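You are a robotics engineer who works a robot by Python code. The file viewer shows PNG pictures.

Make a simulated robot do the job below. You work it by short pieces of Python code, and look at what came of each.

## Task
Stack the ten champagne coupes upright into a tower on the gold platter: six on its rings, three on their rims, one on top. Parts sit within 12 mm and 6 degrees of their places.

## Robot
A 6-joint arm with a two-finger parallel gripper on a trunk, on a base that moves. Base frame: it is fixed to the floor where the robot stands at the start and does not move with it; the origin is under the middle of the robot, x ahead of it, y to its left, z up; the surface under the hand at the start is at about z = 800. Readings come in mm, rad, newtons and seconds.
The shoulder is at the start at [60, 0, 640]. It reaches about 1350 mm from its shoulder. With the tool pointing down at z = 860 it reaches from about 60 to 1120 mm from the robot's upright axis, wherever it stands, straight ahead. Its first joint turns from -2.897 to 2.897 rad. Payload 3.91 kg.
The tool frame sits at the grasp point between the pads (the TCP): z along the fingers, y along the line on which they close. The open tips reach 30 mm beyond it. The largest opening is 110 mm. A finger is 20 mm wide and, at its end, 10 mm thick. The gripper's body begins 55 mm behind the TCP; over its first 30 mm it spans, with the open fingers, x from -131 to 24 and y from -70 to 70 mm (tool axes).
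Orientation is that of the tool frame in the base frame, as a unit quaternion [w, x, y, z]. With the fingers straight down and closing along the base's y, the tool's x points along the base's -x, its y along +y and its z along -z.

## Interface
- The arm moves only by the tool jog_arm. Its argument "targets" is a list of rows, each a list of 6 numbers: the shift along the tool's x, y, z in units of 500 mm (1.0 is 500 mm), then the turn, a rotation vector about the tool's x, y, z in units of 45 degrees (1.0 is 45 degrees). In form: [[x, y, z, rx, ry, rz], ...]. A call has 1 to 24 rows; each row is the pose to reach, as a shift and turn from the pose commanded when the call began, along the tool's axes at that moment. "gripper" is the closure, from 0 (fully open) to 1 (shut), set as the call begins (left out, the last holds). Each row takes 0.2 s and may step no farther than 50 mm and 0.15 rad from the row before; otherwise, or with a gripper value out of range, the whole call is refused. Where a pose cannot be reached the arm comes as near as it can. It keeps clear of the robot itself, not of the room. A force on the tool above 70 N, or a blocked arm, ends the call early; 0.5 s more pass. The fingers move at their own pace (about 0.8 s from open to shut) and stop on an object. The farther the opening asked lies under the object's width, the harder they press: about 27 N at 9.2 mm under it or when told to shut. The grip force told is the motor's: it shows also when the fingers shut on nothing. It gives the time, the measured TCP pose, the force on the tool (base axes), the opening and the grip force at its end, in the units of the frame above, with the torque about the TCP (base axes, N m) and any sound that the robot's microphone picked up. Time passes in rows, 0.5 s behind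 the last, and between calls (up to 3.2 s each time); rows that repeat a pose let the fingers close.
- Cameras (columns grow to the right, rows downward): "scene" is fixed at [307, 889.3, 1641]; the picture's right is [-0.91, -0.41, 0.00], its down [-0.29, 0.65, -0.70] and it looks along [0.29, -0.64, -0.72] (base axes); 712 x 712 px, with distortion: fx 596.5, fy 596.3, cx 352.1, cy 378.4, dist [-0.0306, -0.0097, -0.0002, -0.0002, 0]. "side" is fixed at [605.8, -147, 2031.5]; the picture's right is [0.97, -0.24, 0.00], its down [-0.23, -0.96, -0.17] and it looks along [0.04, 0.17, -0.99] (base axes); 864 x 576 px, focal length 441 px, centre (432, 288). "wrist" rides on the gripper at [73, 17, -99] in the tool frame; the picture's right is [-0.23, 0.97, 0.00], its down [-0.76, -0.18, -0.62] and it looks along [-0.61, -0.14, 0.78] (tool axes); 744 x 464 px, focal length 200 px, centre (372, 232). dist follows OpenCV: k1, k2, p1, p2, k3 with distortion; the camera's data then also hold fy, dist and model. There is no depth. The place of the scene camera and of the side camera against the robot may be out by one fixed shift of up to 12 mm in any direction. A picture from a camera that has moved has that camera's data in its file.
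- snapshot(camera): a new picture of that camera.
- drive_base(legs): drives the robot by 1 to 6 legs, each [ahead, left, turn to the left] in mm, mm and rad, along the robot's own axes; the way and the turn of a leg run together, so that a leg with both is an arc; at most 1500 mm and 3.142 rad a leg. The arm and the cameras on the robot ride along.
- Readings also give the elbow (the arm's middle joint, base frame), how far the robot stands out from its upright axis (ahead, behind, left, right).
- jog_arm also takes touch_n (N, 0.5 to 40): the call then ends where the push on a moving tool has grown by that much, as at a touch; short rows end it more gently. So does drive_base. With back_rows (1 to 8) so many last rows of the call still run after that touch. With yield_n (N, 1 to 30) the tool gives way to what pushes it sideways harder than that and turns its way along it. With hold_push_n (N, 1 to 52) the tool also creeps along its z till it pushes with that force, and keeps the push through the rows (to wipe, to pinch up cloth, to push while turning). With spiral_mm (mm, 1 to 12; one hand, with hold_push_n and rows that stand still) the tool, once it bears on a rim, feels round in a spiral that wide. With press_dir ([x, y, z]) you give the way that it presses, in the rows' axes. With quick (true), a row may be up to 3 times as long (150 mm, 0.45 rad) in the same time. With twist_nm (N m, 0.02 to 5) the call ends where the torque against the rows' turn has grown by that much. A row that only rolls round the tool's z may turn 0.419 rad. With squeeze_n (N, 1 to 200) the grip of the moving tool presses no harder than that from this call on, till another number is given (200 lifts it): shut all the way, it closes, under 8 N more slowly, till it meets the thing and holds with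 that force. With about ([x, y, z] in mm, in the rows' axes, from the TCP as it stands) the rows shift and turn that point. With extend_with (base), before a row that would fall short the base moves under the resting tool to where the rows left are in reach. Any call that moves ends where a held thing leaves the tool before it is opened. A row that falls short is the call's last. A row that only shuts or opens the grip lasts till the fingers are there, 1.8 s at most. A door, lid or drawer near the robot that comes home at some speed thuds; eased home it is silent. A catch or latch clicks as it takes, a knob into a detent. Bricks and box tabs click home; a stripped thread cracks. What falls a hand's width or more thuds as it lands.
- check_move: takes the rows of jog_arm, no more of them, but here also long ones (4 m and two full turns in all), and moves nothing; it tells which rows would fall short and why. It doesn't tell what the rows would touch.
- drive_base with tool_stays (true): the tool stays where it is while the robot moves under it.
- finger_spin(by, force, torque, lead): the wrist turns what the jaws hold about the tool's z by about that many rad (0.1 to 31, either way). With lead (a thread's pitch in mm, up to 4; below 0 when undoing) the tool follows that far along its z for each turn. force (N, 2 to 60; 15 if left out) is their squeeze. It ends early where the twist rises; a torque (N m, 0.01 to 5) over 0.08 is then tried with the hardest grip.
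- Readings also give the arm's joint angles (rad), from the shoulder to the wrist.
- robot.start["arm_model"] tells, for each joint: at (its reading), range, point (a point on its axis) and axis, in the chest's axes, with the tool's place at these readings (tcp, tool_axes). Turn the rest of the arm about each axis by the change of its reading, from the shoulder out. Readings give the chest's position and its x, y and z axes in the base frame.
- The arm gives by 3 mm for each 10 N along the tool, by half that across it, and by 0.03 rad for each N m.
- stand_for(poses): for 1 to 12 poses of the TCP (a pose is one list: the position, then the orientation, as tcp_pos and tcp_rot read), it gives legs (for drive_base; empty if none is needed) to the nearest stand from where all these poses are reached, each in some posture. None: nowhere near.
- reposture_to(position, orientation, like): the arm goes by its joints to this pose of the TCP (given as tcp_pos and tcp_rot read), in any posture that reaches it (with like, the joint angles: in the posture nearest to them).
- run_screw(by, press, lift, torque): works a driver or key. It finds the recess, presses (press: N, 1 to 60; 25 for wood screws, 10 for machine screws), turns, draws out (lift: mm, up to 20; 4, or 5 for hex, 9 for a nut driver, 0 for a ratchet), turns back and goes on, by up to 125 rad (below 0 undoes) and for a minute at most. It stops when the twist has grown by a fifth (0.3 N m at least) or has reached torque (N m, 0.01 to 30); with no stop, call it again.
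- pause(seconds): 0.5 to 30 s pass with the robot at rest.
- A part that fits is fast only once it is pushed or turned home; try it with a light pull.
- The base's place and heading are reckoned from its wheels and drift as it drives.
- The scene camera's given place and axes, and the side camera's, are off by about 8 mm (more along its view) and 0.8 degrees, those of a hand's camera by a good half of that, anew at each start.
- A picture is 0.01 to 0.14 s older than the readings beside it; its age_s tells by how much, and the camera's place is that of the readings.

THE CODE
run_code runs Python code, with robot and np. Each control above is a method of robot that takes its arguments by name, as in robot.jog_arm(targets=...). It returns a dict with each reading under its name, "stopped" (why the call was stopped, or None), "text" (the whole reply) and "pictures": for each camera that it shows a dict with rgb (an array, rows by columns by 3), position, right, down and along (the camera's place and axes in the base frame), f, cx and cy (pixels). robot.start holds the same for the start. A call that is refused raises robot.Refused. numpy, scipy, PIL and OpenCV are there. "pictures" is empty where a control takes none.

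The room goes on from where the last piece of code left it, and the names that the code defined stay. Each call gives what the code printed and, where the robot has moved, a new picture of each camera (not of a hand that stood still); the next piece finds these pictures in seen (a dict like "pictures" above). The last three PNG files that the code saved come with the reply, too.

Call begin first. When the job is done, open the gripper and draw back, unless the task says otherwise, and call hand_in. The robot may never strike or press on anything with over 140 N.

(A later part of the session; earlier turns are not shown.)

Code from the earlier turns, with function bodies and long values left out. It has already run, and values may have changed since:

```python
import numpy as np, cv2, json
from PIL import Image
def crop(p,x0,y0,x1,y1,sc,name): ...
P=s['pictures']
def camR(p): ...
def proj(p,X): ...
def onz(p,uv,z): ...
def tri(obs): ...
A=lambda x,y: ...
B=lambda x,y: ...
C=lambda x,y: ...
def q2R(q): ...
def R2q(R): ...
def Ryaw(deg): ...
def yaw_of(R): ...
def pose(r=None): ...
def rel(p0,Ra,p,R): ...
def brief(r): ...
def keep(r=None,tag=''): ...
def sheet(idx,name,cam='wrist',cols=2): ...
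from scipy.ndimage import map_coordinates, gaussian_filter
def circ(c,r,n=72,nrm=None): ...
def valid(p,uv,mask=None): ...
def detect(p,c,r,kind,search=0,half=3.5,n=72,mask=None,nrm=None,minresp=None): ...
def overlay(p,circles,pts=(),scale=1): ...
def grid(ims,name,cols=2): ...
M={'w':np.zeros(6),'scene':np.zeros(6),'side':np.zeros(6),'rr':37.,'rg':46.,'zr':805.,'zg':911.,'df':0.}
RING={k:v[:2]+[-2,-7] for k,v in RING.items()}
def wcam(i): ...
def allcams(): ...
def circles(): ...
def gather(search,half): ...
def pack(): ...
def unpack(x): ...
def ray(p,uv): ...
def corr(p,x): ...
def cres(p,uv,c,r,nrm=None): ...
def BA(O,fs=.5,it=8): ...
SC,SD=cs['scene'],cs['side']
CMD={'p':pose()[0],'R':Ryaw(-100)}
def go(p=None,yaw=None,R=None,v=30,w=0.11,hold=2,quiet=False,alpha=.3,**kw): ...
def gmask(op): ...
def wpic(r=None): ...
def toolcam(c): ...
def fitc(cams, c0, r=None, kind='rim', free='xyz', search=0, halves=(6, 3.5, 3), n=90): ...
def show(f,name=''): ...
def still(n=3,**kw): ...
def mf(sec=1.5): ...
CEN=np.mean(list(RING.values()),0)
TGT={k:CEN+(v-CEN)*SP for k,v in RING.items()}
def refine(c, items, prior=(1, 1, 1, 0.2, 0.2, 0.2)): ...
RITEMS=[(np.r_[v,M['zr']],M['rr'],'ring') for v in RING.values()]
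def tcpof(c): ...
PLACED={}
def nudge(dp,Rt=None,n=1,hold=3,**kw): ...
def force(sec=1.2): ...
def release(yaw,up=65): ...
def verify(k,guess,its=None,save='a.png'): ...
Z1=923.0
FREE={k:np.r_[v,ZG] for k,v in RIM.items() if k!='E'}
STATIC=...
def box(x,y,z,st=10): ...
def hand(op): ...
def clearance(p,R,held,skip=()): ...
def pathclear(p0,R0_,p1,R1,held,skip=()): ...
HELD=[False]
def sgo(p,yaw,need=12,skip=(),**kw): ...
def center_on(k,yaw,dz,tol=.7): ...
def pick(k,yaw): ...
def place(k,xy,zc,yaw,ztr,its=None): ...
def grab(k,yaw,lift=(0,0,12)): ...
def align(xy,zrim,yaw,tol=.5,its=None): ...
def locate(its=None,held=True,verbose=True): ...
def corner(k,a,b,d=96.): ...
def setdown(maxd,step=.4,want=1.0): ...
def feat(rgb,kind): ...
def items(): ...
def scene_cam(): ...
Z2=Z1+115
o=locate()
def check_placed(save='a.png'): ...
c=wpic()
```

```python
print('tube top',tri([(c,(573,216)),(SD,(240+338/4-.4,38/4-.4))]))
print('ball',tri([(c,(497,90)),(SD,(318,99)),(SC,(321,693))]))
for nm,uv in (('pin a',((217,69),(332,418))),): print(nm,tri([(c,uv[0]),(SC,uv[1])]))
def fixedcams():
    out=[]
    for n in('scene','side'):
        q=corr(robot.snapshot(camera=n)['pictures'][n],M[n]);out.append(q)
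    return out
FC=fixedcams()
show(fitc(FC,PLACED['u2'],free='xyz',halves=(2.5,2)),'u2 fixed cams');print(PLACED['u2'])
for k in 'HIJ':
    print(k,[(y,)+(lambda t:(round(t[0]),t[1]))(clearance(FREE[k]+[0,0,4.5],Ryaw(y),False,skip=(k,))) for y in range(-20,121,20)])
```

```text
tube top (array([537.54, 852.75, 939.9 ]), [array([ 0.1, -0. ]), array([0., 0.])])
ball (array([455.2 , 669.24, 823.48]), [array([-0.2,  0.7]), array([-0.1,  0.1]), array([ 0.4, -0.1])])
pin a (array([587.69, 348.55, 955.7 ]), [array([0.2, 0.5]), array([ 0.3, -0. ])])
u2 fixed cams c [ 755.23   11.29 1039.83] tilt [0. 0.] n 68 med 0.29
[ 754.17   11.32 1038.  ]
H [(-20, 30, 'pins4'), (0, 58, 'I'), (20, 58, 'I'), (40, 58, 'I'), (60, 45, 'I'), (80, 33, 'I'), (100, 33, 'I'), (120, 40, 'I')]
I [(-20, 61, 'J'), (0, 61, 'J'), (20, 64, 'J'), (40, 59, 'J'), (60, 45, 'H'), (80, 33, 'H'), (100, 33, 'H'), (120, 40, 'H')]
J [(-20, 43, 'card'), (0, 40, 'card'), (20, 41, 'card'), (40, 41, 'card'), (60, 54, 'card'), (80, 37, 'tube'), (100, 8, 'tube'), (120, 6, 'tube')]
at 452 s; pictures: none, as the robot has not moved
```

```python
PLACED['u2']=np.array([755.2,11.2,1038.5]);Z2=1038.5
STATIC.update({'pins3':(585,260,80,965),'pins4':(570,335,60,970),'tube':(538,850,24,945),'ball':(455,669,28,850)})
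def place_up(xy,zc,yaw,ztr):
    sgo(np.r_[xy,ztr],yaw,v=20)
    o=locate();off=(o['rim']-o['pt'])
    if ztr>zc+60:
        sgo(np.r_[xy,zc+40]-off,yaw,v=12,need=8)
        o=align(xy,zc+35,yaw,tol=.6)
        nudge([0,0,-29],n=9)
    o=align(xy,zc+3,yaw)
    print(setdown(6.5,step=.3,want=.9))
    o=locate();print('  force',force(2));return o
sgo(np.r_[FREE['H'][:2],1020],45)
pick('H',45)
sgo([500,490,1100],45,v=16)
sgo([590,260,1190],20,v=20)
o=place_up(TGT['u5'],Z2,-17,1190);print(TGT['u5'])
crop(scene_cam(),260,170,440,400,5,'b.png')
```

```text
[clear 75 H] t 453.9 p [ 483.4  514.4 1018. ] yaw 44.7 tilt [ 0.04 -0.11] F [0.4, -0.2, 0.0] open 109.8 gf 0.1 stop None []
[clear 20 H] t 455.9 p [484.2 512.3 963.7] yaw 45.2 tilt [-0.19  0.17] F [0.6, 0.3, -0.7] open 109.8 gf 0.2 stop None []
  in tool [ 0.05 -0.53 48.65] n 90 med 0.35
[clear 9 H] t 457.7 p [485.3 511.4 919.7] yaw 45.0 tilt [-0.19  0.17] F [1.3, -0.3, 1.0] open 109.8 gf 0.0 stop None []
  in tool [0.23 0.91 6.19] n 69 med 0.43
  in tool [-0.73  0.71  3.78] n 66 med 0.56
  in tool [-0.1  -1.17  4.9 ] n 66 med 0.39
t 461.1 p [483.4 515.1 917.3] yaw 45.0 tilt [-0.02 -0.26] F [0.5, 0.1, 0.3] open 97.0 gf 0.1 stop None []
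t 463.7 p [483.4 515.2 917.2] yaw 45.2 tilt [ 0.24 -0.27] F [0.6, -0.4, 2.3] open 87.8 gf 7.6 stop None []
t 464.6 p [483.4 515.3 917.3] yaw 45.2 tilt [ 0.13 -0.32] F [1.8, -0.8, 2.0] open 87.7 gf 10.9 stop None []
t 466.1 p [483.5 513.3 929.5] yaw 45.2 tilt [ 0.13 -0.32] F [0.1, 0.7, 0.4] open 87.7 gf 10.8 stop None []
  force [-0.32  0.11 -1.14]
  held c [ 0.58 -0.35  5.55] tilt [0. 0.] n 49 med 0.45
  held c [ 1.4  -0.05  3.36] tilt [ 2.93 -0.55] n 50 med 0.21
[clear 64 I] t 470.4 p [ 500.5  491.2 1099.1] yaw 45.2 tilt [ 0.13 -0.32] F [-0.6, -0.6, -1.8] open 87.7 gf 10.4 stop None []
[clear 37 pins4] t 474.1 p [ 588.8  260.  1189.7] yaw 20.0 tilt [0.11 0.02] F [-0.1, 0.9, -1.4] open 87.7 gf 10.0 stop None []
[clear 36 u2] t 478.2 p [ 662.4   37.7 1190.4] yaw -17.4 tilt [-0.02 -0.11] F [0.8, 0.3, -1.2] open 87.7 gf 10.8 stop None []
  tcp [ 660.37   38.74 1189.5 ] tilt [-0.06 -0.15] dx [ 0.11 -0.04 -0.14] held now [ 0.63 -0.03  5.55] rim [ 659.7    38.57 1183.95]
[clear 19 u2] t 480.9 p [ 663.8   41.  1083.2] yaw -17.2 tilt [0.26 0.19] F [0.4, -0.2, -1.3] open 87.7 gf 10.5 stop None []
  tcp [ 662.45   41.11 1082.55] tilt [0.34 0.11] dx [-0.72 -0.54 -0.37] held now [0.34 0.07 5.55] rim [ 661.82   40.96 1077.  ]
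  tcp [ 661.79   40.13 1080.28] tilt [0.3  0.19] dx [ 0.15 -0.95  0.41] held now [ 0.41 -0.34  5.55] rim [ 661.15   39.99 1074.73]
  tcp [ 662.24   41.02 1079.43] tilt [0.3  0.13] dx [-0.37 -0.54  0.48] held now [ 0.17 -0.15  5.55] rim [ 661.61   40.88 1073.87]
  tcp [ 661.38   40.05 1078.82] tilt [0.33 0.22] dx [ 0.67 -0.82  0.36] held now [0.25 0.12 5.55] rim [ 660.75   39.91 1073.26]
  tcp [ 662.05   40.53 1050.15] tilt [0.3  0.07] dx [-0.21 -1.3   0.91] held now [0.34 0.62 5.55] rim [ 661.41   40.38 1044.6 ]
  tcp [ 662.2    40.6  1046.75] tilt [0.27 0.07] dx [-1.32 -0.9   0.19] held now [0.27 0.57 5.55] rim [ 661.57   40.44 1041.2 ]
  free force [ 0.15  0.06 -1.27]
  down 2.7 [0.01 0.34 0.52]
  down 3.0 [0.05 0.32 1.07]
(2.9999999999999996, array([0.05, 0.32, 1.07]))
  tcp [ 662.02   39.76 1043.86] tilt [0.33 0.16] dx [-0.54 -0.78  0.39] held now [0.36 0.62 5.55] rim [ 661.39   39.62 1038.31]
  force [ 0.01  0.08 -0.57]
[661.7   40.26]
at 509 s; pictures: scene, wrist, side, b.png
```

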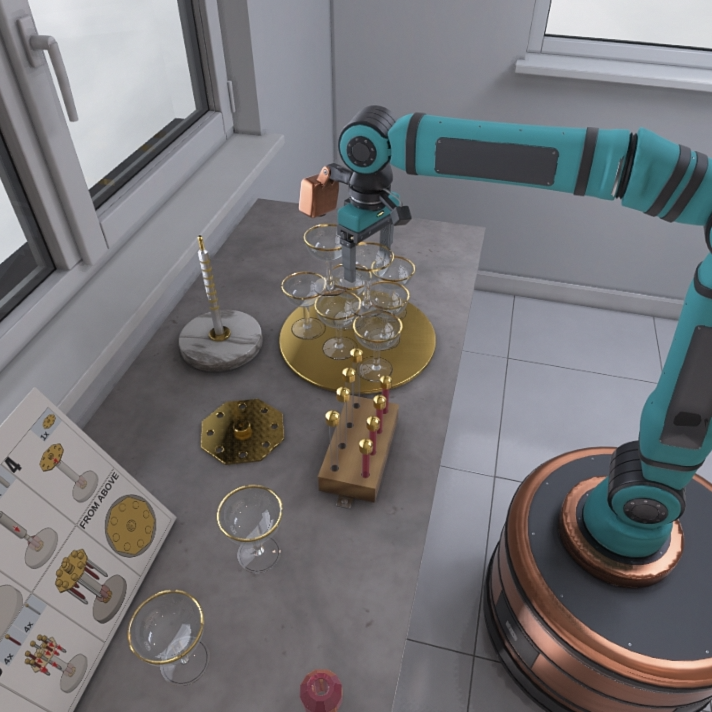

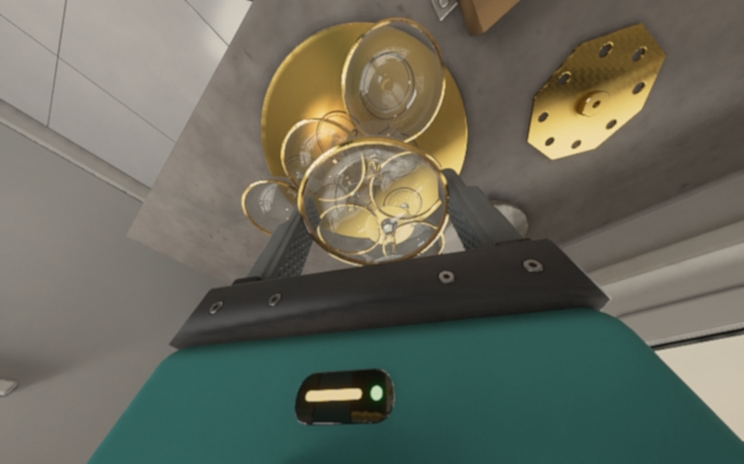

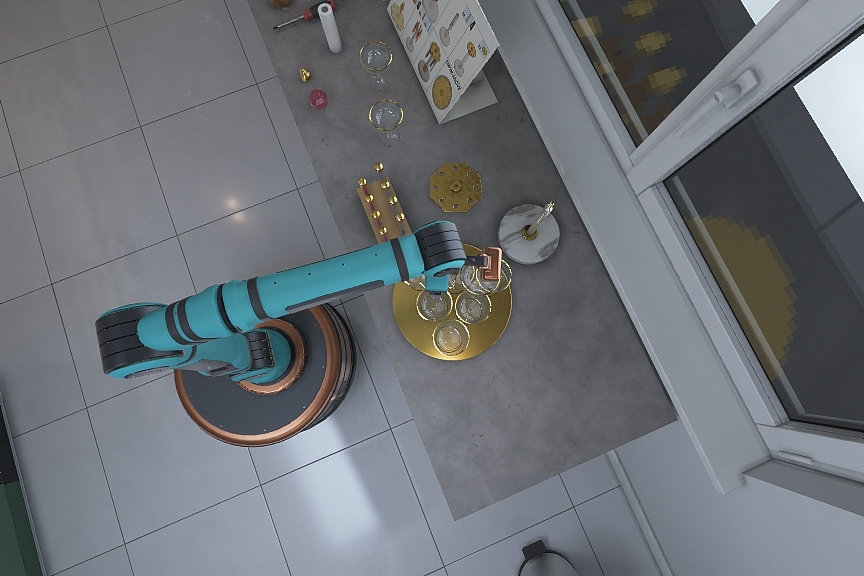

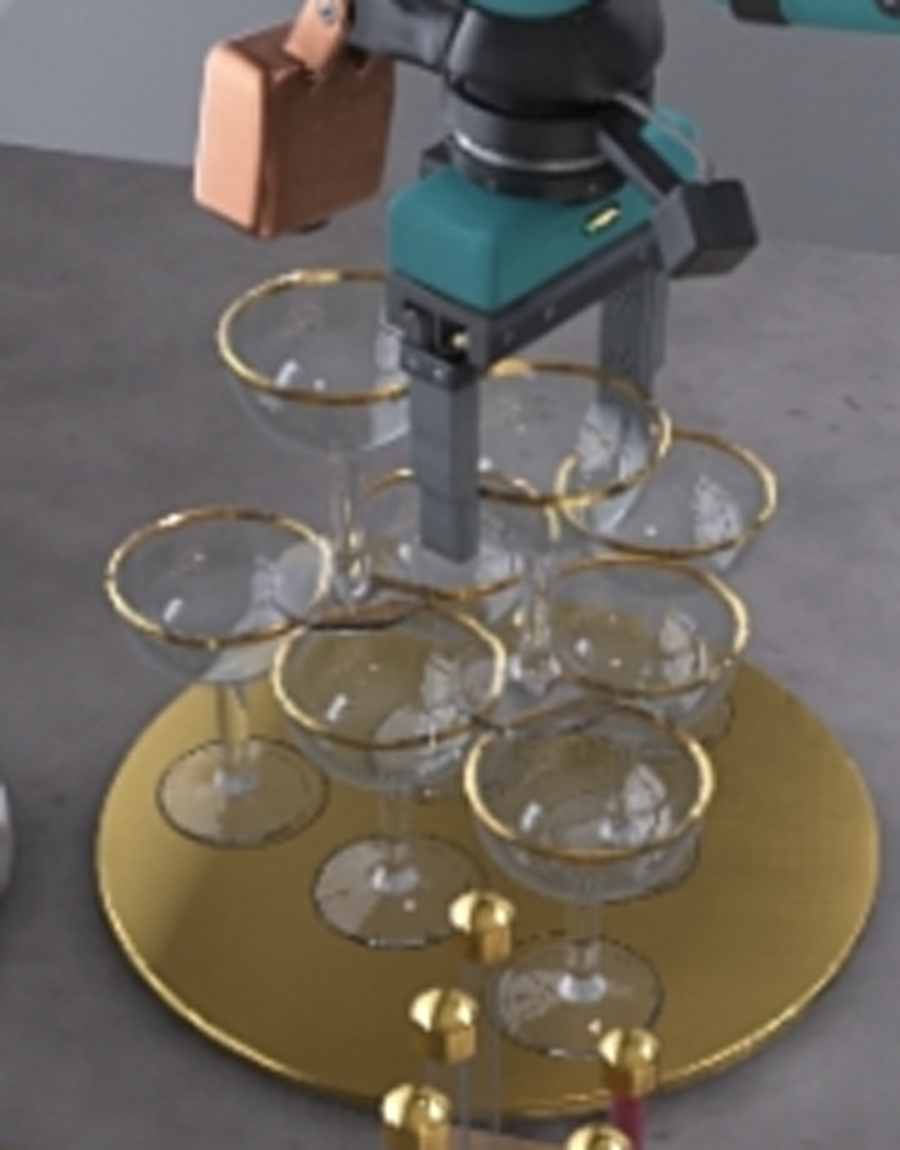

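```python
def seat():
    for i in range(3):
        F=force(2);print('  seat',F)
        if F[2]>-.3: return
        nudge([0,0,-.25],hold=1)
seat();o=locate()
release(-17);HELD[0]=False
PLACED['u5']=np.r_[o['rim'][:2],Z2]
check_placed()
sgo([640,120,1130],10,v=20)
sgo(np.r_[FREE['I'][:2],1060],35,v=28)
FC=fixedcams()
for k in('u2','u5'): show(fitc(FC,PLACED[k],free='xyz',halves=(2.5,2)),k+' fixed cams');print(PLACED[k])
pick('I',35)
```

```text
seat [ 0.14  0.06 -0.55]
  seat [ 0.12  0.09 -0.61]
  seat [-0.1   0.19 -0.47]
  tcp [ 663.05   39.54 1043.54] tilt [0.25 0.17] dx [ 0.28 -1.18  0.08] held now [0.36 0.63 5.55] rim [ 662.41   39.4  1037.99]
t 517.5 p [ 663.6   40.1 1044. ] yaw -17.2 tilt [0.24 0.08] F [0.5, -0.5, 0.8] open 93.7 gf 0.0 stop None []
t 518.5 p [ 663.4   40.7 1043.8] yaw -17.2 tilt [0.13 0.1 ] F [-0.3, -0.7, 0.4] open 109.8 gf 0.0 stop None []
t 521.0 p [ 663.1   40.9 1108.5] yaw -16.9 tilt [0.13 0.1 ] F [0.5, 0.5, -1.1] open 109.8 gf 0.0 stop None []
  tcp [ 662.57   40.69 1107.49] tilt [0.11 0.01] dx [ 0.87 -1.03  0.32]
   r1 off plan [ 0.05 -0.41] 61
   r4 off plan [0.26 0.24] 58
   r3 off plan [-0.3  -0.01] 59
   r2 off plan [0.06 0.29] 76
   r0 off plan [-0.08  0.17] 51
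   r5 off plan [ 0.12 -0.12] 66
   u2 off plan [ 1.83 -1.62] 48
   u5 off plan [0.83 0.67] 75
[clear 38 u5] t 522.8 p [ 642.8  119.9 1130. ] yaw 10.0 tilt [-0.21 -0.25] F [0.1, 0.7, 0.3] open 109.8 gf 0.1 stop None []
[clear 54 u5] t 527.7 p [ 637.1  519.6 1062.1] yaw 34.8 tilt [-0.25  0.4 ] F [-0.4, 0.0, 0.0] open 109.8 gf 0.2 stop None []
u2 fixed cams c [ 754.69   10.29 1039.28] tilt [0. 0.] n 119 med 0.15
[ 755.2   11.2 1038.5]
u5 fixed cams c [ 663.49   39.99 1038.52] tilt [0. 0.] n 39 med 0.21
[ 662.41   39.4  1038.5 ]
[clear 20 I] t 530.0 p [637.7 520.1 964.2] yaw 34.8 tilt [-0.23 -0.43] F [-0.1, 0.1, 0.4] open 109.8 gf 0.0 stop None []
  in tool [ 1.2   0.29 50.25] n 80 med 0.12
[clear 10 I] t 532.1 p [636.5 520.  918.7] yaw 34.7 tilt [-0.14  0.44] F [0.0, 0.7, -0.3] open 109.8 gf 0.0 stop None []
  in tool [-0.05 -0.41  5.29] n 65 med 0.38
t 533.3 p [637.4 520.1 919.4] yaw 34.7 tilt [-0.21  0.29] F [-0.1, -0.1, -0.1] open 97.0 gf 0.0 stop None []
t 535.7 p [636.6 519.8 919.6] yaw 34.8 tilt [-0.29  0.15] F [-0.4, -0.6, 0.0] open 89.4 gf 4.6 stop None []
t 536.6 p [636.6 519.7 919.7] yaw 34.8 tilt [0.08 0.14] F [-0.1, 0.0, -1.0] open 89.3 gf 10.4 stop None []
t 538.1 p [637.5 519.5 930.5] yaw 34.8 tilt [0.04 0.25] F [1.0, 0.2, -1.0] open 89.3 gf 10.0 stop None []
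  force [ 0.08 -0.05 -1.  ]
  held c [ 0.45 -0.44  5.21] tilt [0. 0.] n 47 med 0.35
  held c [ 0.98 -0.08  4.28] tilt [ 2.94 -1.31] n 50 med 0.25
at 539 s; pictures: scene, wrist, side, a.png
```

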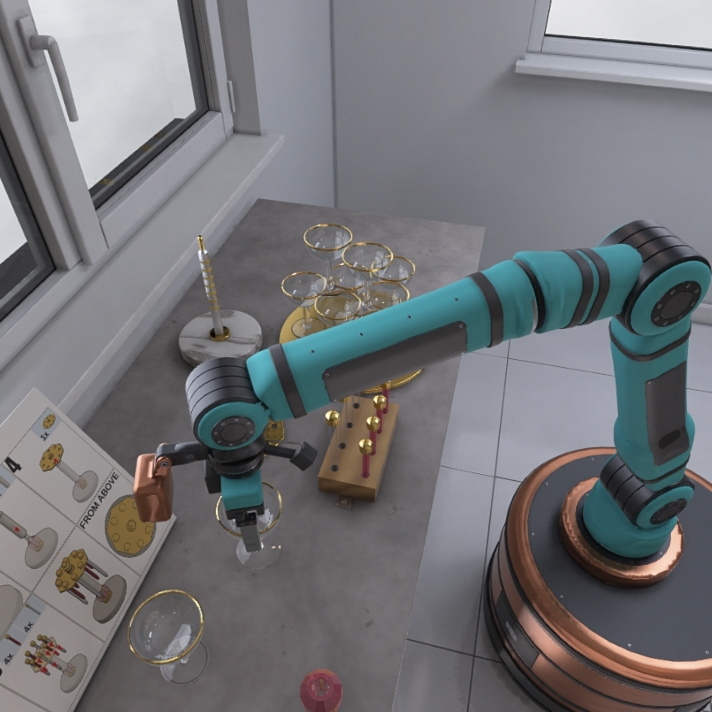

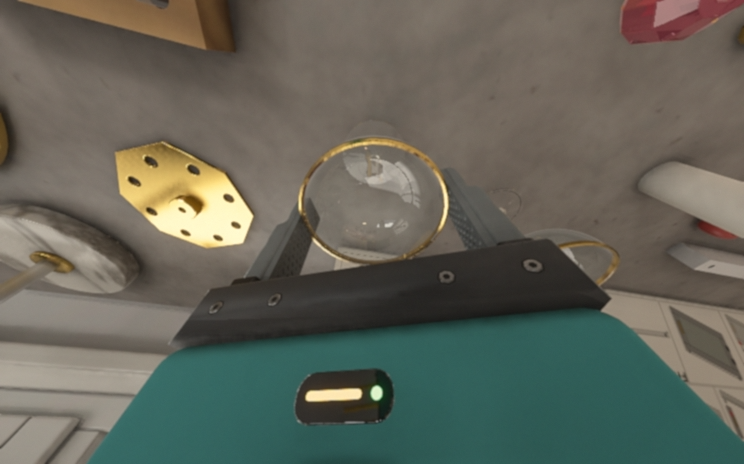

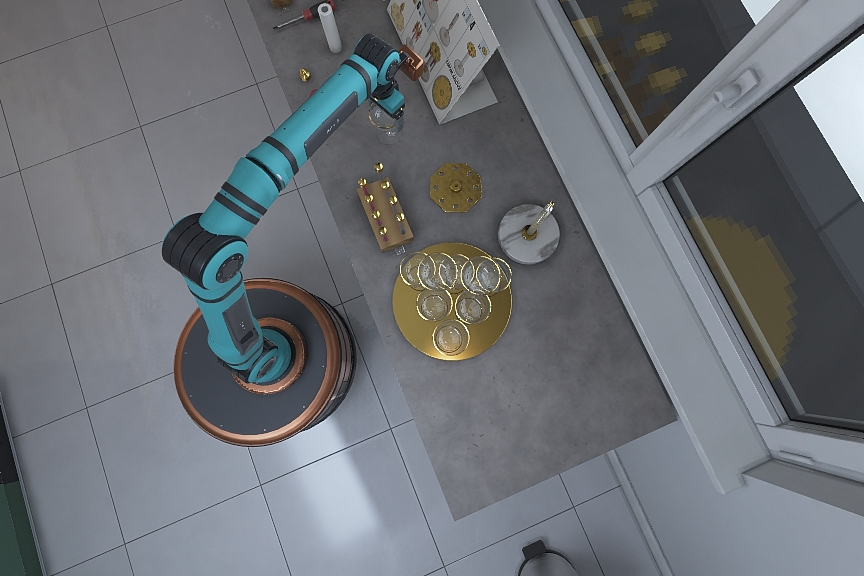

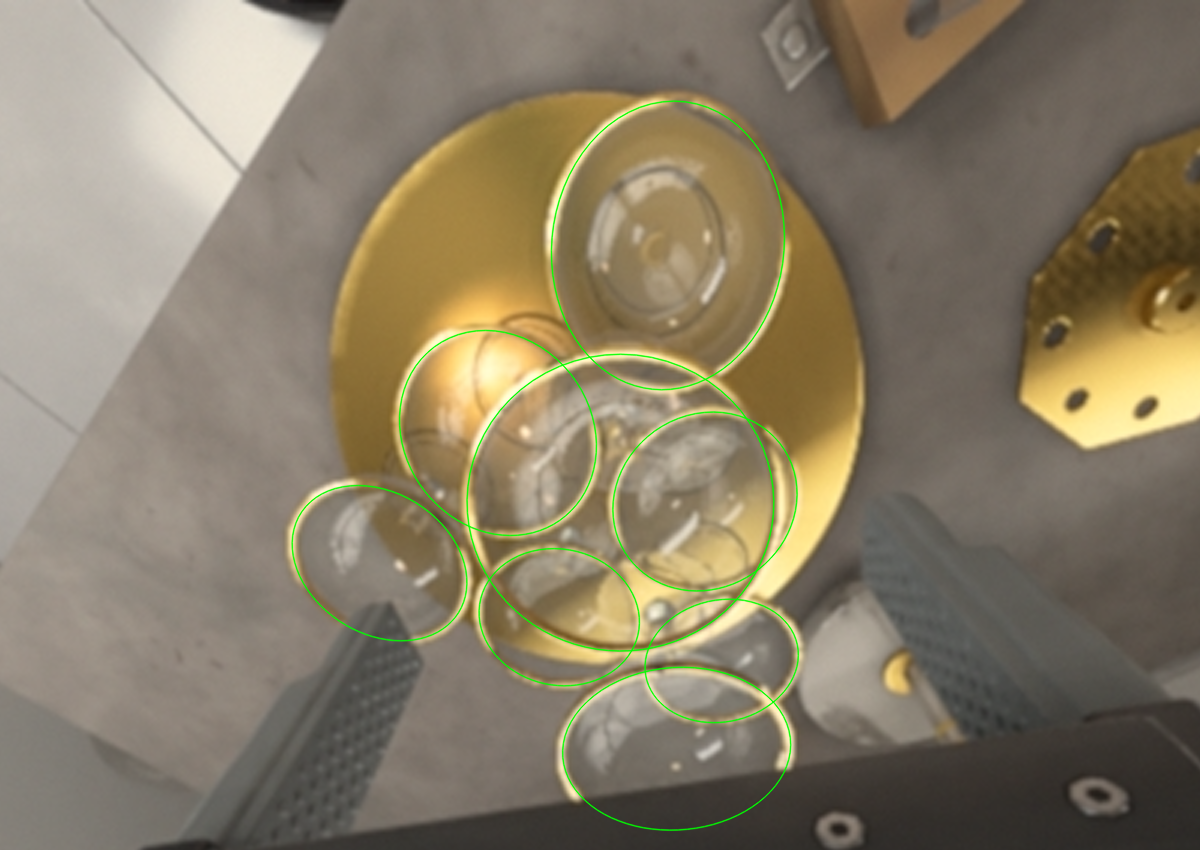

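```python
PLACED['u2']=np.array([755.2,10.6,Z2]);PLACED['u5']=np.array([663.2,40.0,Z2])
sgo([620,470,1100],35,v=16)
sgo([610,260,1195],10,v=20)
sgo([660,0,1195],-60,v=20)
o=place_up(TGT['u0'],Z2,-108.6,1195);print(TGT['u0'])
crop(scene_cam(),260,170,440,400,5,'b.png')
```

```text
[clear 52 pins4] t 542.6 p [ 621.2  470.5 1099.8] yaw 34.8 tilt [0.04 0.25] F [0.3, 0.9, -1.9] open 89.3 gf 10.3 stop None []
[clear 32 pins4] t 546.1 p [ 610.7  259.3 1196.8] yaw 10.1 tilt [-0.08 -0.35] F [0.1, -0.3, -1.4] open 89.3 gf 10.2 stop None []
[clear 36 u5] t 550.5 p [ 661.2    0.1 1196.1] yaw -59.8 tilt [-0.1   0.06] F [0.5, 0.3, -0.7] open 89.3 gf 9.7 stop None []
[clear 36 u5] t 553.0 p [ 681.5  -54.2 1194.8] yaw -108.4 tilt [-0.23  0.12] F [0.3, -0.2, -1.7] open 89.3 gf 10.3 stop None []
  tcp [ 681.55  -53.98 1195.49] tilt [-0.18 -0.1 ] dx [-0.19  0.47 -0.09] held now [ 1.01 -0.19  5.21] rim [ 681.26  -53.42 1190.27]
[clear 18 u5] t 555.9 p [ 682.7  -54.2 1083.9] yaw -108.8 tilt [0.21 0.29] F [-0.1, -0.2, -1.1] open 89.3 gf 10.2 stop None []
  tcp [ 683.01  -55.26 1082.41] tilt [0.16 0.33] dx [ 1.13 -0.2  -0.07] held now [1.24 0.01 5.21] rim [ 682.75  -54.66 1077.2 ]
  tcp [ 681.82  -54.88 1079.35] tilt [0.15 0.25] dx [ 1.41 -0.71  0.24] held now [ 1.16 -0.14  5.21] rim [ 681.56  -54.28 1074.14]
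  tcp [ 681.4   -54.59 1050.67] tilt [0.25 0.25] dx [ 0.1  -1.33  0.43] held now [ 1.09 -0.43  5.21] rim [ 681.15  -53.99 1045.46]
  tcp [ 682.29  -54.82 1046.8 ] tilt [0.17 0.2 ] dx [ 0.88 -1.27  1.2 ] held now [ 1.17 -0.28  5.21] rim [ 682.03  -54.23 1041.59]
  free force [ 0.01  0.14 -1.36]
  down 1.8 [-0.14  0.33  0.63]
  down 2.1 [ 0.35 -0.03  1.48]
(2.1, array([ 0.35, -0.03,  1.48]))
  tcp [ 682.37  -55.76 1044.14] tilt [0.23 0.21] dx [1.41 0.4  0.37] held now [ 1.16 -0.29  5.21] rim [ 682.12  -55.17 1038.92]
  force [ 0.28 -0.1   0.18]
[681.86 -54.06]
at 577 s; pictures: scene, wrist, side, b.png
```

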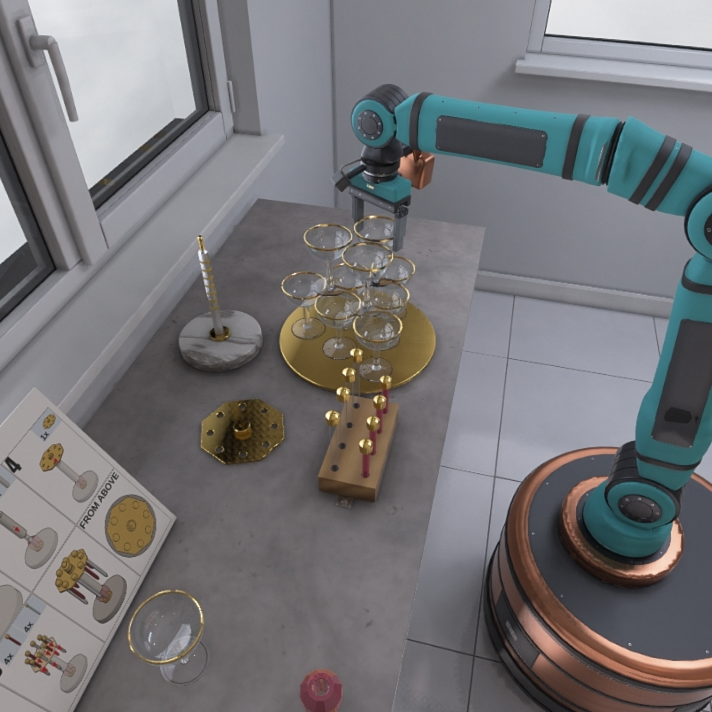

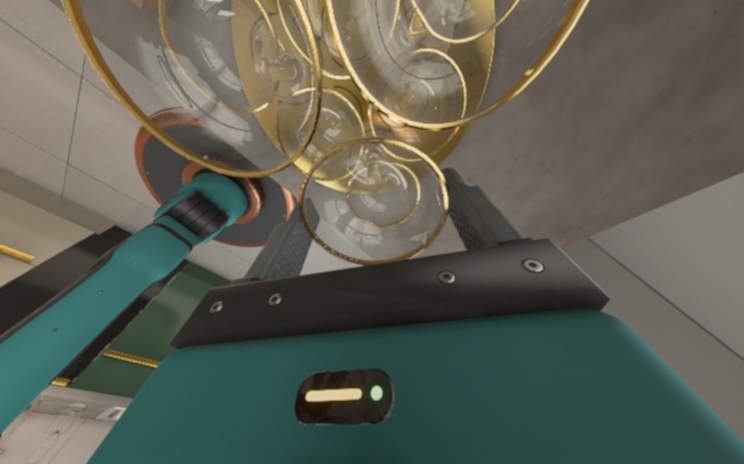

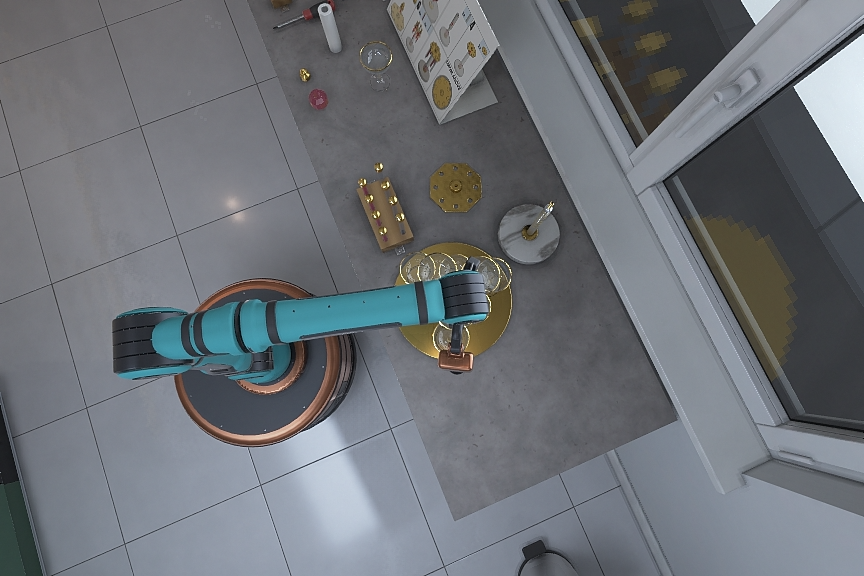

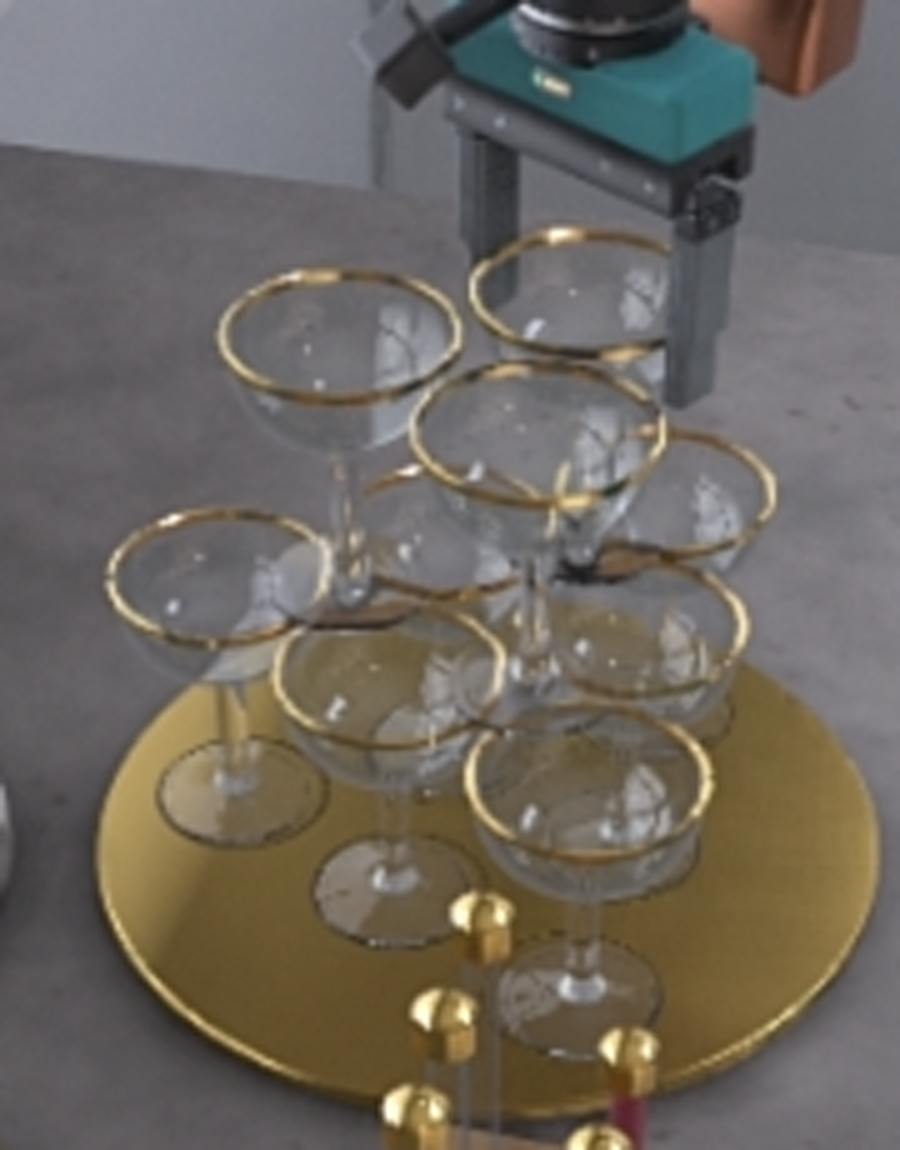

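```python
release(-108.6);HELD[0]=False
PLACED['u0']=np.r_[o['rim'][:2],Z2]
check_placed()
sgo([680,-40,1150],-108.6,v=15)
sgo([620,300,1150],20,v=28)
sgo(np.r_[FREE['J'][:2],1040],58,v=26)
FC=fixedcams()
for k in('u2','u5','u0'): show(fitc(FC,PLACED[k],free='xyz',halves=(2.5,2)),k+' fixed cams');print(PLACED[k])
pick('J',58)
```

```text
t 577.7 p [ 682.3  -54.6 1045.4] yaw -108.8 tilt [0.21 0.29] F [-0.2, -0.4, 0.5] open 94.0 gf 0.1 stop None []
t 578.7 p [ 683.2  -54.5 1045.1] yaw -108.8 tilt [0.21 0.29] F [0.0, 0.1, -0.3] open 109.8 gf 0.1 stop None []
t 580.8 p [ 682.   -53.4 1109.9] yaw -108.4 tilt [-0.41 -0.02] F [0.4, 0.4, -0.9] open 109.8 gf 0.0 stop None []
  tcp [ 682.19  -55.13 1109.22] tilt [-0.32  0.04] dx [ 1.24 -2.27 -0.28]
   r1 off plan [-0.07 -0.26] 63
   r4 off plan [-0.11 -0.12] 39
   r3 off plan [-0.24 -0.13] 41
   r2 off plan [0.79 0.41] 33
   r0 off plan [-0.81 -0.64] 55
   r5 off plan [-0.03 -0.12] 27
   u2 off plan [ 0.75 -1.41] 41
   u5 off plan [-0.31 -0.14] 35
   u0 off plan [ 0.02 -1.11] 39
[clear 40 u0] t 582.4 p [ 681.3  -39.5 1150.4] yaw -108.9 tilt [ 0.2  -0.28] F [0.2, -0.2, 0.4] open 109.8 gf 0.0 stop None []
[clear 80 u5] t 589.0 p [ 621.4  302.  1148.3] yaw 19.9 tilt [ 0.02 -0.11] F [0.3, 0.1, 0.6] open 109.8 gf 0.0 stop None []
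[clear 95 J] t 594.0 p [ 649.4  703.2 1038.8] yaw 57.8 tilt [ 0.12 -0.46] F [0.8, 0.2, -1.0] open 109.8 gf 0.1 stop None []
u2 fixed cams c [ 754.7    10.35 1039.26] tilt [0. 0.] n 115 med 0.16
[ 755.2   10.6 1038.5]
u5 fixed cams c [ 663.01   39.11 1038.18] tilt [0. 0.] n 103 med 0.21
[ 663.2   40.  1038.5]
u0 fixed cams c [ 681.98  -55.87 1038.28] tilt [0. 0.] n 102 med 0.12
[ 682.12  -55.17 1038.5 ]
[clear 20 J] t 596.0 p [648.5 700.5 964.7] yaw 57.7 tilt [0.3  0.17] F [-0.2, 0.4, -0.8] open 109.8 gf 0.0 stop None []
  in tool [ 0.73  0.64 49.52] n 69 med 0.19
[clear 9 J] t 598.1 p [647.9 701.  918.7] yaw 57.7 tilt [0.3  0.17] F [-0.3, -0.5, -0.3] open 109.8 gf 0.0 stop None []
  in tool [ 0.35 -0.27  5.03] n 60 med 0.29
t 599.9 p [648.  699.8 918. ] yaw 57.7 tilt [ 0.21 -0.15] F [-0.8, -0.3, -0.1] open 96.9 gf 0.1 stop None []
t 602.3 p [647.7 700.1 918.3] yaw 57.8 tilt [ 0.17 -0.3 ] F [0.0, -0.6, 0.5] open 88.1 gf 7.5 stop None []
t 603.2 p [648.2 699.8 918.3] yaw 57.8 tilt [ 0.01 -0.26] F [0.1, -0.6, -0.2] open 88.1 gf 10.3 stop None []
t 604.9 p [647.2 701.7 929.8] yaw 57.8 tilt [ 0.01 -0.26] F [0.0, -0.7, -0.7] open 88.1 gf 10.7 stop None []
  force [ 0.23 -0.01 -0.79]
  held c [ 0.25 -0.36  4.51] tilt [0. 0.] n 41 med 0.22
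  held c [ 0.58 -0.11  4.72] tilt [2.25 1.43] n 42 med 0.28
at 606 s; pictures: scene, wrist, side, a.png
```

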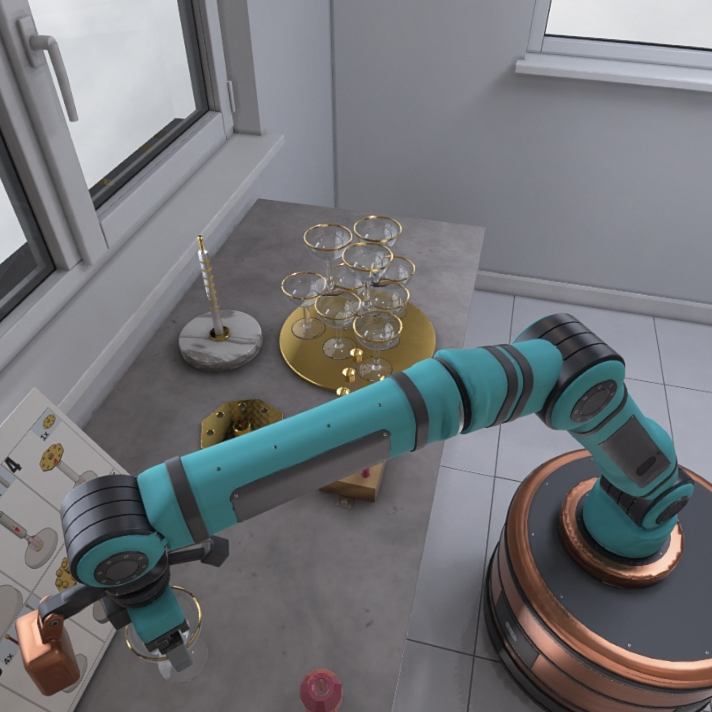

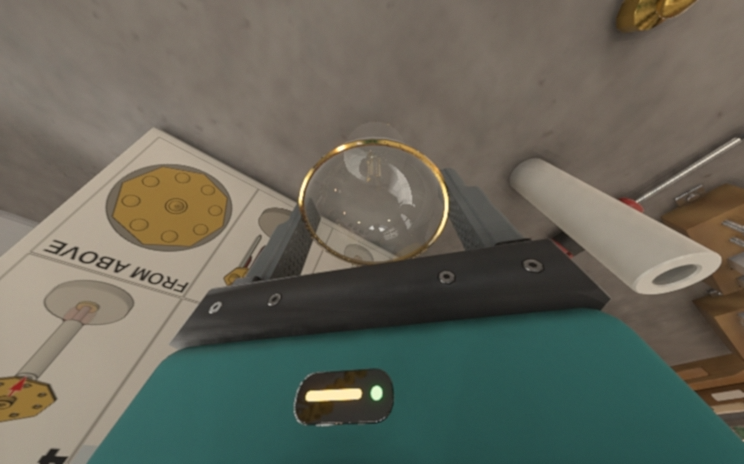

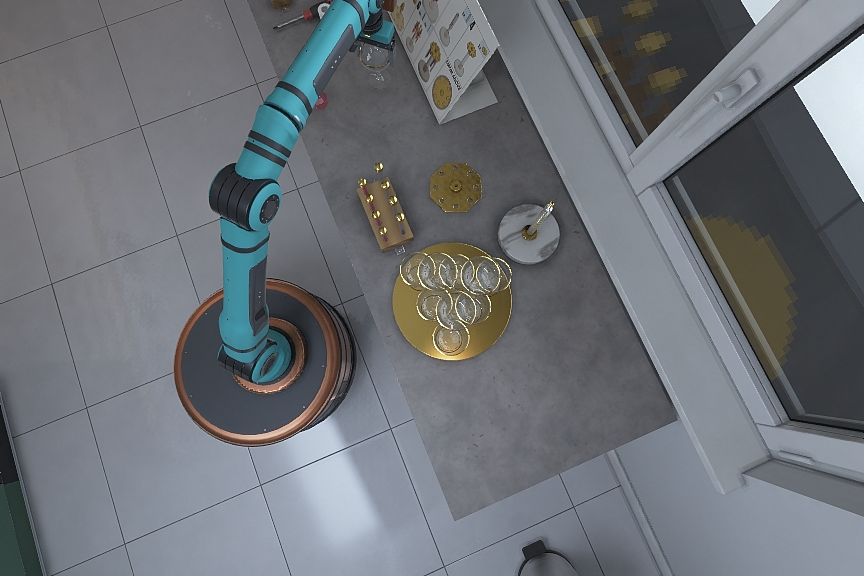

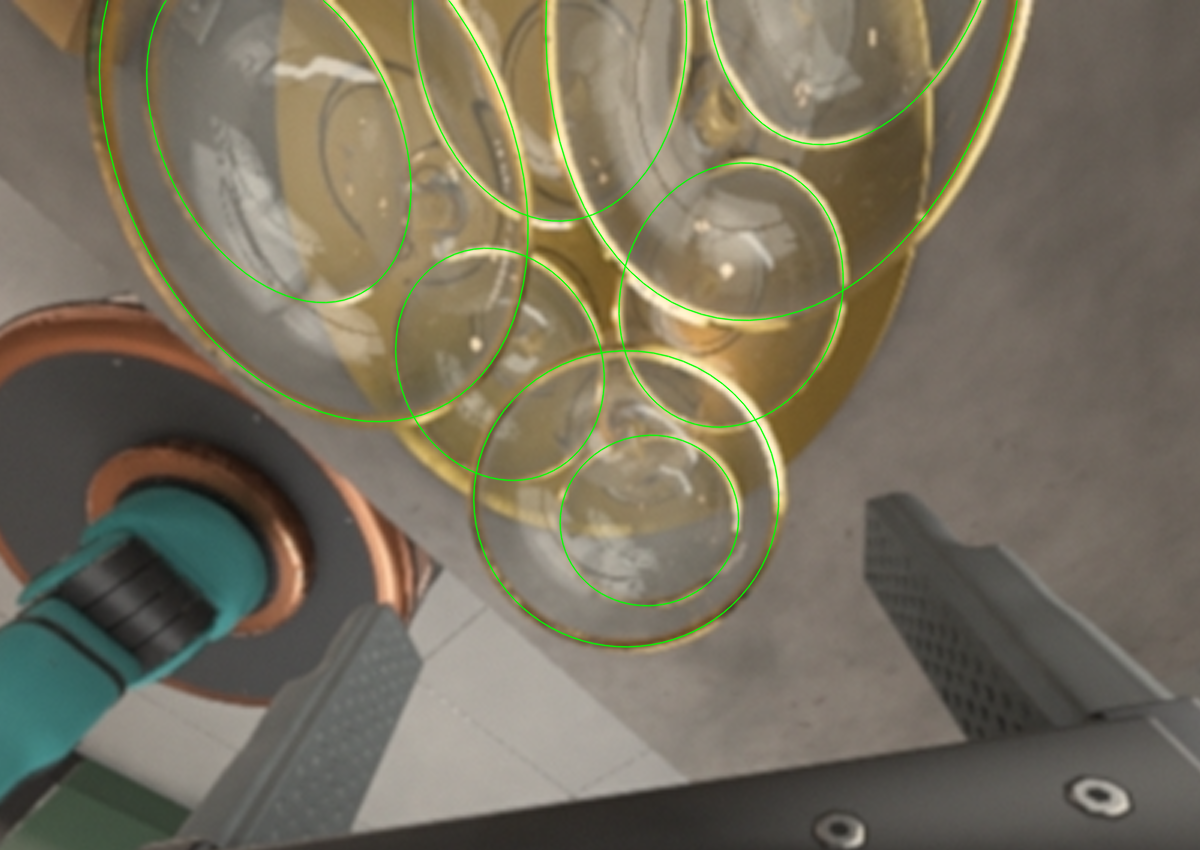

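```python
PLACED['u2']=np.array([755.0,10.3,Z2]);PLACED['u5']=np.array([663.0,39.5,Z2]);PLACED['u0']=np.array([682.0,-55.7,Z2])
TGT['top']=np.mean([PLACED[k][:2] for k in('u0','u2','u5')],0);Z3=Z2+115.5;print(TGT['top'],CEN)
ck=robot.check_move(targets=[rel(CMD['p'],CMD['R'],np.r_[TGT['top'],1235],Ryaw(11.4))])['text'];print(ck)
assert 'every row is in reach' in ck
sgo([625,640,1010],58,v=12)
sgo([600,500,1130],45,v=18)
sgo([620,260,1200],20,v=20)
o=place_up(TGT['top'],Z3,11.4,1200);print(TGT['top'])
crop(scene_cam(),260,130,440,400,4,'b.png')
```

```text
[700.    -1.97] [698.9   -0.81]
every row is in reach
[clear 59 card] t 608.7 p [ 628.   639.1 1009.2] yaw 58.3 tilt [ 0.01 -0.26] F [0.0, -0.2, -1.2] open 88.1 gf 10.4 stop None []
[clear 85 pins4] t 611.8 p [ 599.2  499.7 1130.8] yaw 45.2 tilt [0. 0.] F [0.3, 0.1, -1.5] open 88.1 gf 10.3 stop None []
[clear 61 pins4] t 615.3 p [ 619.   260.6 1201.7] yaw 19.8 tilt [0.34 0.06] F [0.1, 0.0, -2.3] open 88.1 gf 10.4 stop None []
[clear 40 u2] t 620.0 p [ 699.7   -1.5 1198.9] yaw 11.6 tilt [-0.09 -0.24] F [0.7, 1.0, -0.6] open 88.1 gf 9.8 stop None []
  tcp [ 698.85   -1.6  1197.66] tilt [-0.05 -0.17] dx [ 0.08 -0.5  -0.46] held now [ 0.06 -0.02  4.51] rim [ 698.67   -2.02 1193.16]
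  tcp [ 698.85   -1.62 1197.67] tilt [-0.05 -0.16] dx [ 0.07 -0.49 -0.45] held now [ 0.06 -0.02  4.51] rim [ 698.68   -2.03 1193.17]
  tcp [ 700.55   -3.2  1160.99] tilt [-0.   -0.11] dx [-0.72 -0.12 -0.21] held now [-0.08  0.2   4.51] rim [ 700.37   -3.62 1156.48]
  tcp [ 700.19   -1.94 1161.65] tilt [-0.06 -0.06] dx [-0.6  -0.99 -0.33] held now [-0.03  0.08  4.51] rim [ 700.02   -2.35 1157.14]
  free force [-0.09 -0.09 -1.28]
  down 2.4 [ 0.56 -0.53  1.57]
(2.4, array([ 0.56, -0.53,  1.57]))
  tcp [ 699.97   -1.05 1159.94] tilt [-0.04 -0.12] dx [-0.12 -1.03 -0.08] held now [-0.05  0.1   4.51] rim [ 699.79   -1.46 1155.44]
  force [ 0.05 -0.51  0.7 ]
[700.    -1.97]
at 642 s; pictures: scene, wrist, side, b.png
```

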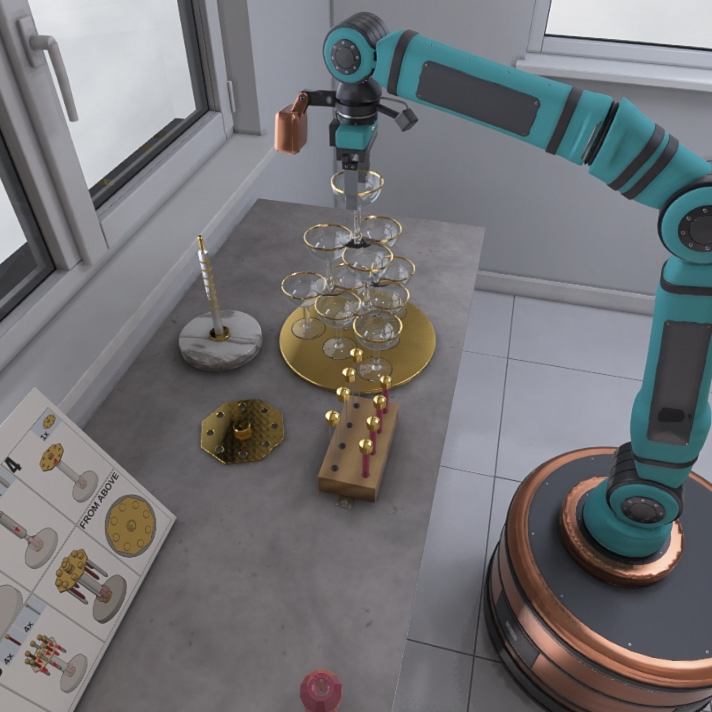

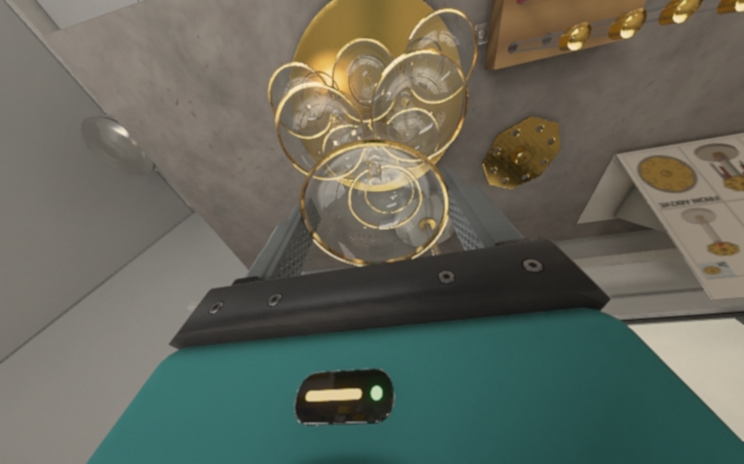

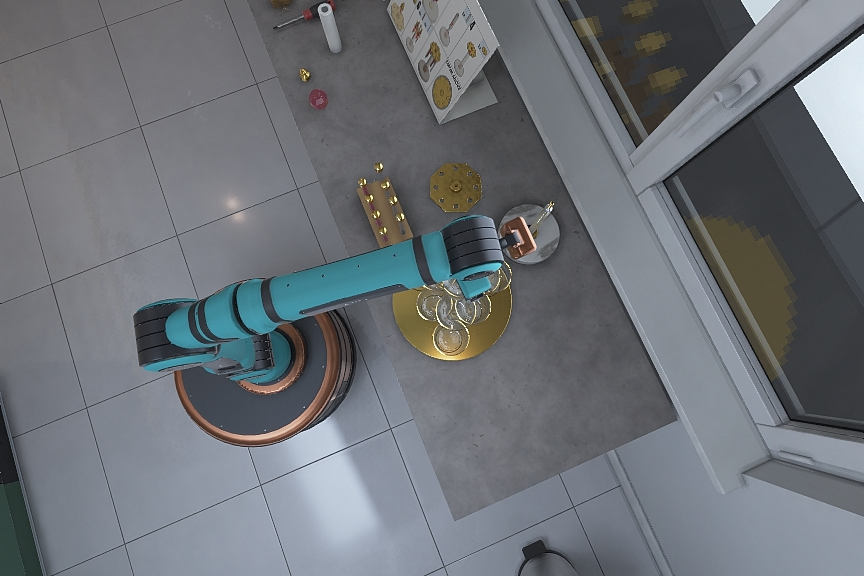

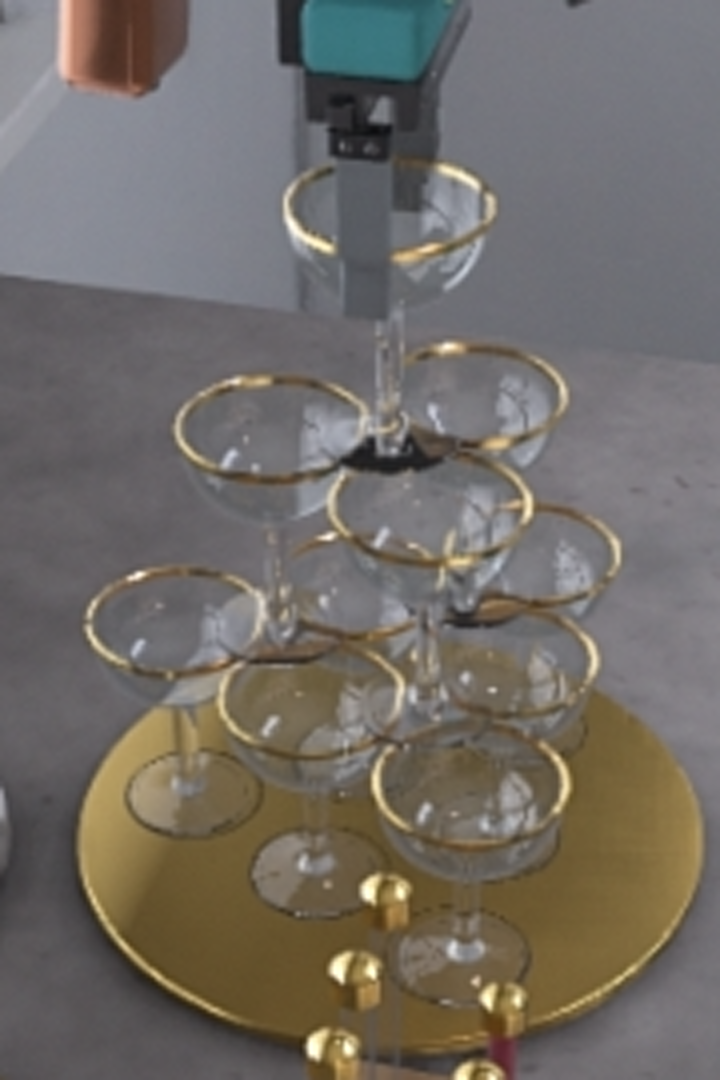

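```python
release(11.4,up=70);HELD[0]=False
PLACED['top']=np.r_[o['rim'][:2],1154.5]
sgo([660,-220,1232],11.4,v=16)
sgo([520,-430,1150],0,v=22)
NOM={k:RING[k] for k in RING}
for k,tr in(('u2',('r2','r1','r4')),('u0',('r0','r1','r3')),('u5',('r5','r3','r4'))): NOM[k]=np.mean([RING[j] for j in tr],0)
NOM['top']=CEN
def survey():
    FC=fixedcams();out={}
    for k in PLACED:
        f=fitc(FC,PLACED[k],free='xyz',halves=(2.5,2));ft=fitc(FC,f['c'],free='xyzt',halves=(2,2));out[k]=f['c']
        print(k,f['c'],'off place %.1f mm'%np.linalg.norm(f['c'][:2]-NOM[k]),'tilt',ft['tilt'],'n',f['n'])
    return FC,out
FC,m1=survey()
robot.pause(seconds=15)
FC,m2=survey()
print('largest change in 15 s',max(np.linalg.norm(m1[k]-m2[k]) for k in m1))
crop(FC[0],260,150,450,400,4,'a.png')
# anything else moved? compare with the first pictures
d=[np.abs(gaussian_filter(a['rgb'].astype(float).mean(2),1)-gaussian_filter(b['rgb'].astype(float).mean(2),1)) for a,b in((FC[0],P['scene']),(FC[1],P['side']))]
im=np.zeros((712,712+864));im[:,:712]=d[0];im[:576,712:]=d[1]
Image.fromarray(np.clip(im*5,0,255).astype(np.uint8)).save('b.png')
```

```text
t 643.2 p [ 701.8   -0.1 1158.9] yaw 11.6 tilt [-0.37  0.19] F [-0.6, -0.1, 0.0] open 94.0 gf 0.0 stop None []
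t 644.2 p [ 701.4    0.2 1158.7] yaw 11.6 tilt [0.07 0.47] F [-0.8, 0.4, -0.5] open 109.6 gf 0.1 stop None []
t 646.3 p [ 702.3   -0.5 1231.5] yaw 11.6 tilt [0.07 0.47] F [-0.5, 0.5, -0.8] open 109.6 gf 0.1 stop None []
[clear 44 top] t 650.5 p [ 658.9 -221.1 1232.5] yaw 11.0 tilt [0.22 0.14] F [0.4, 0.7, -0.6] open 109.6 gf 0.1 stop None []
[clear 123 top] t 654.2 p [ 519.3 -429.1 1148. ] yaw -0.1 tilt [0.   0.34] F [0.1, 0.5, -0.2] open 109.6 gf 0.0 stop None []
r1 [739.24 -43.39 919.99] off place 5.3 mm tilt [2.08 3.81] n 34
r4 [719.29  48.36 919.58] off place 3.7 mm tilt [-1.37  0.68] n 70
r3 [643.03 -10.7  925.5 ] off place 3.3 mm tilt [-1.17 -0.59] n 57
r2 [806.43  22.63 922.74] off place 3.1 mm tilt [-0.79 -0.04] n 115
r0 [ 665.34 -108.41  920.46] off place 5.8 mm tilt [-0.3   1.49] n 73
r5 [622.56  81.89 923.04] off place 5.6 mm tilt [-0.14 -0.35] n 74
u2 [ 754.8    10.29 1039.25] off place 3.3 mm tilt [ 0.21 -0.05] n 102
u5 [ 662.78   39.69 1038.58] off place 0.6 mm tilt [-0.7  0.6] n 92
u0 [ 681.93  -56.3  1037.95] off place 4.6 mm tilt [0.14 0.62] n 87
top [ 700.61   -1.84 1154.46] off place 2.0 mm tilt [-0.18  0.08] n 129
r1 [738.05 -42.02 921.36] off place 3.7 mm tilt [0.99 1.93] n 32
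r4 [719.23  48.46 919.7 ] off place 3.6 mm tilt [-1.73  0.79] n 71
r3 [642.79 -10.06 926.05] off place 3.7 mm tilt [-1.44 -0.73] n 58
r2 [806.35  22.76 922.8 ] off place 3.2 mm tilt [-0.73 -0.09] n 115
r0 [ 665.38 -108.71  920.23] off place 6.1 mm tilt [-0.43  1.51] n 74
r5 [622.59  81.88 923.02] off place 5.6 mm tilt [-0.15 -0.44] n 73
u2 [ 754.74   10.32 1039.3 ] off place 3.2 mm tilt [ 0.16 -0.03] n 101
u5 [ 662.85   39.66 1038.57] off place 0.5 mm tilt [-0.8   0.81] n 92
u0 [ 681.95  -56.15 1038.03] off place 4.4 mm tilt [0.19 0.66] n 91
top [ 700.64   -1.84 1154.43] off place 2.0 mm tilt [-0.21  0.06] n 127
largest change in 15 s 2.2766872490341483
at 669 s; pictures: scene, wrist, side, a.png, b.png
```

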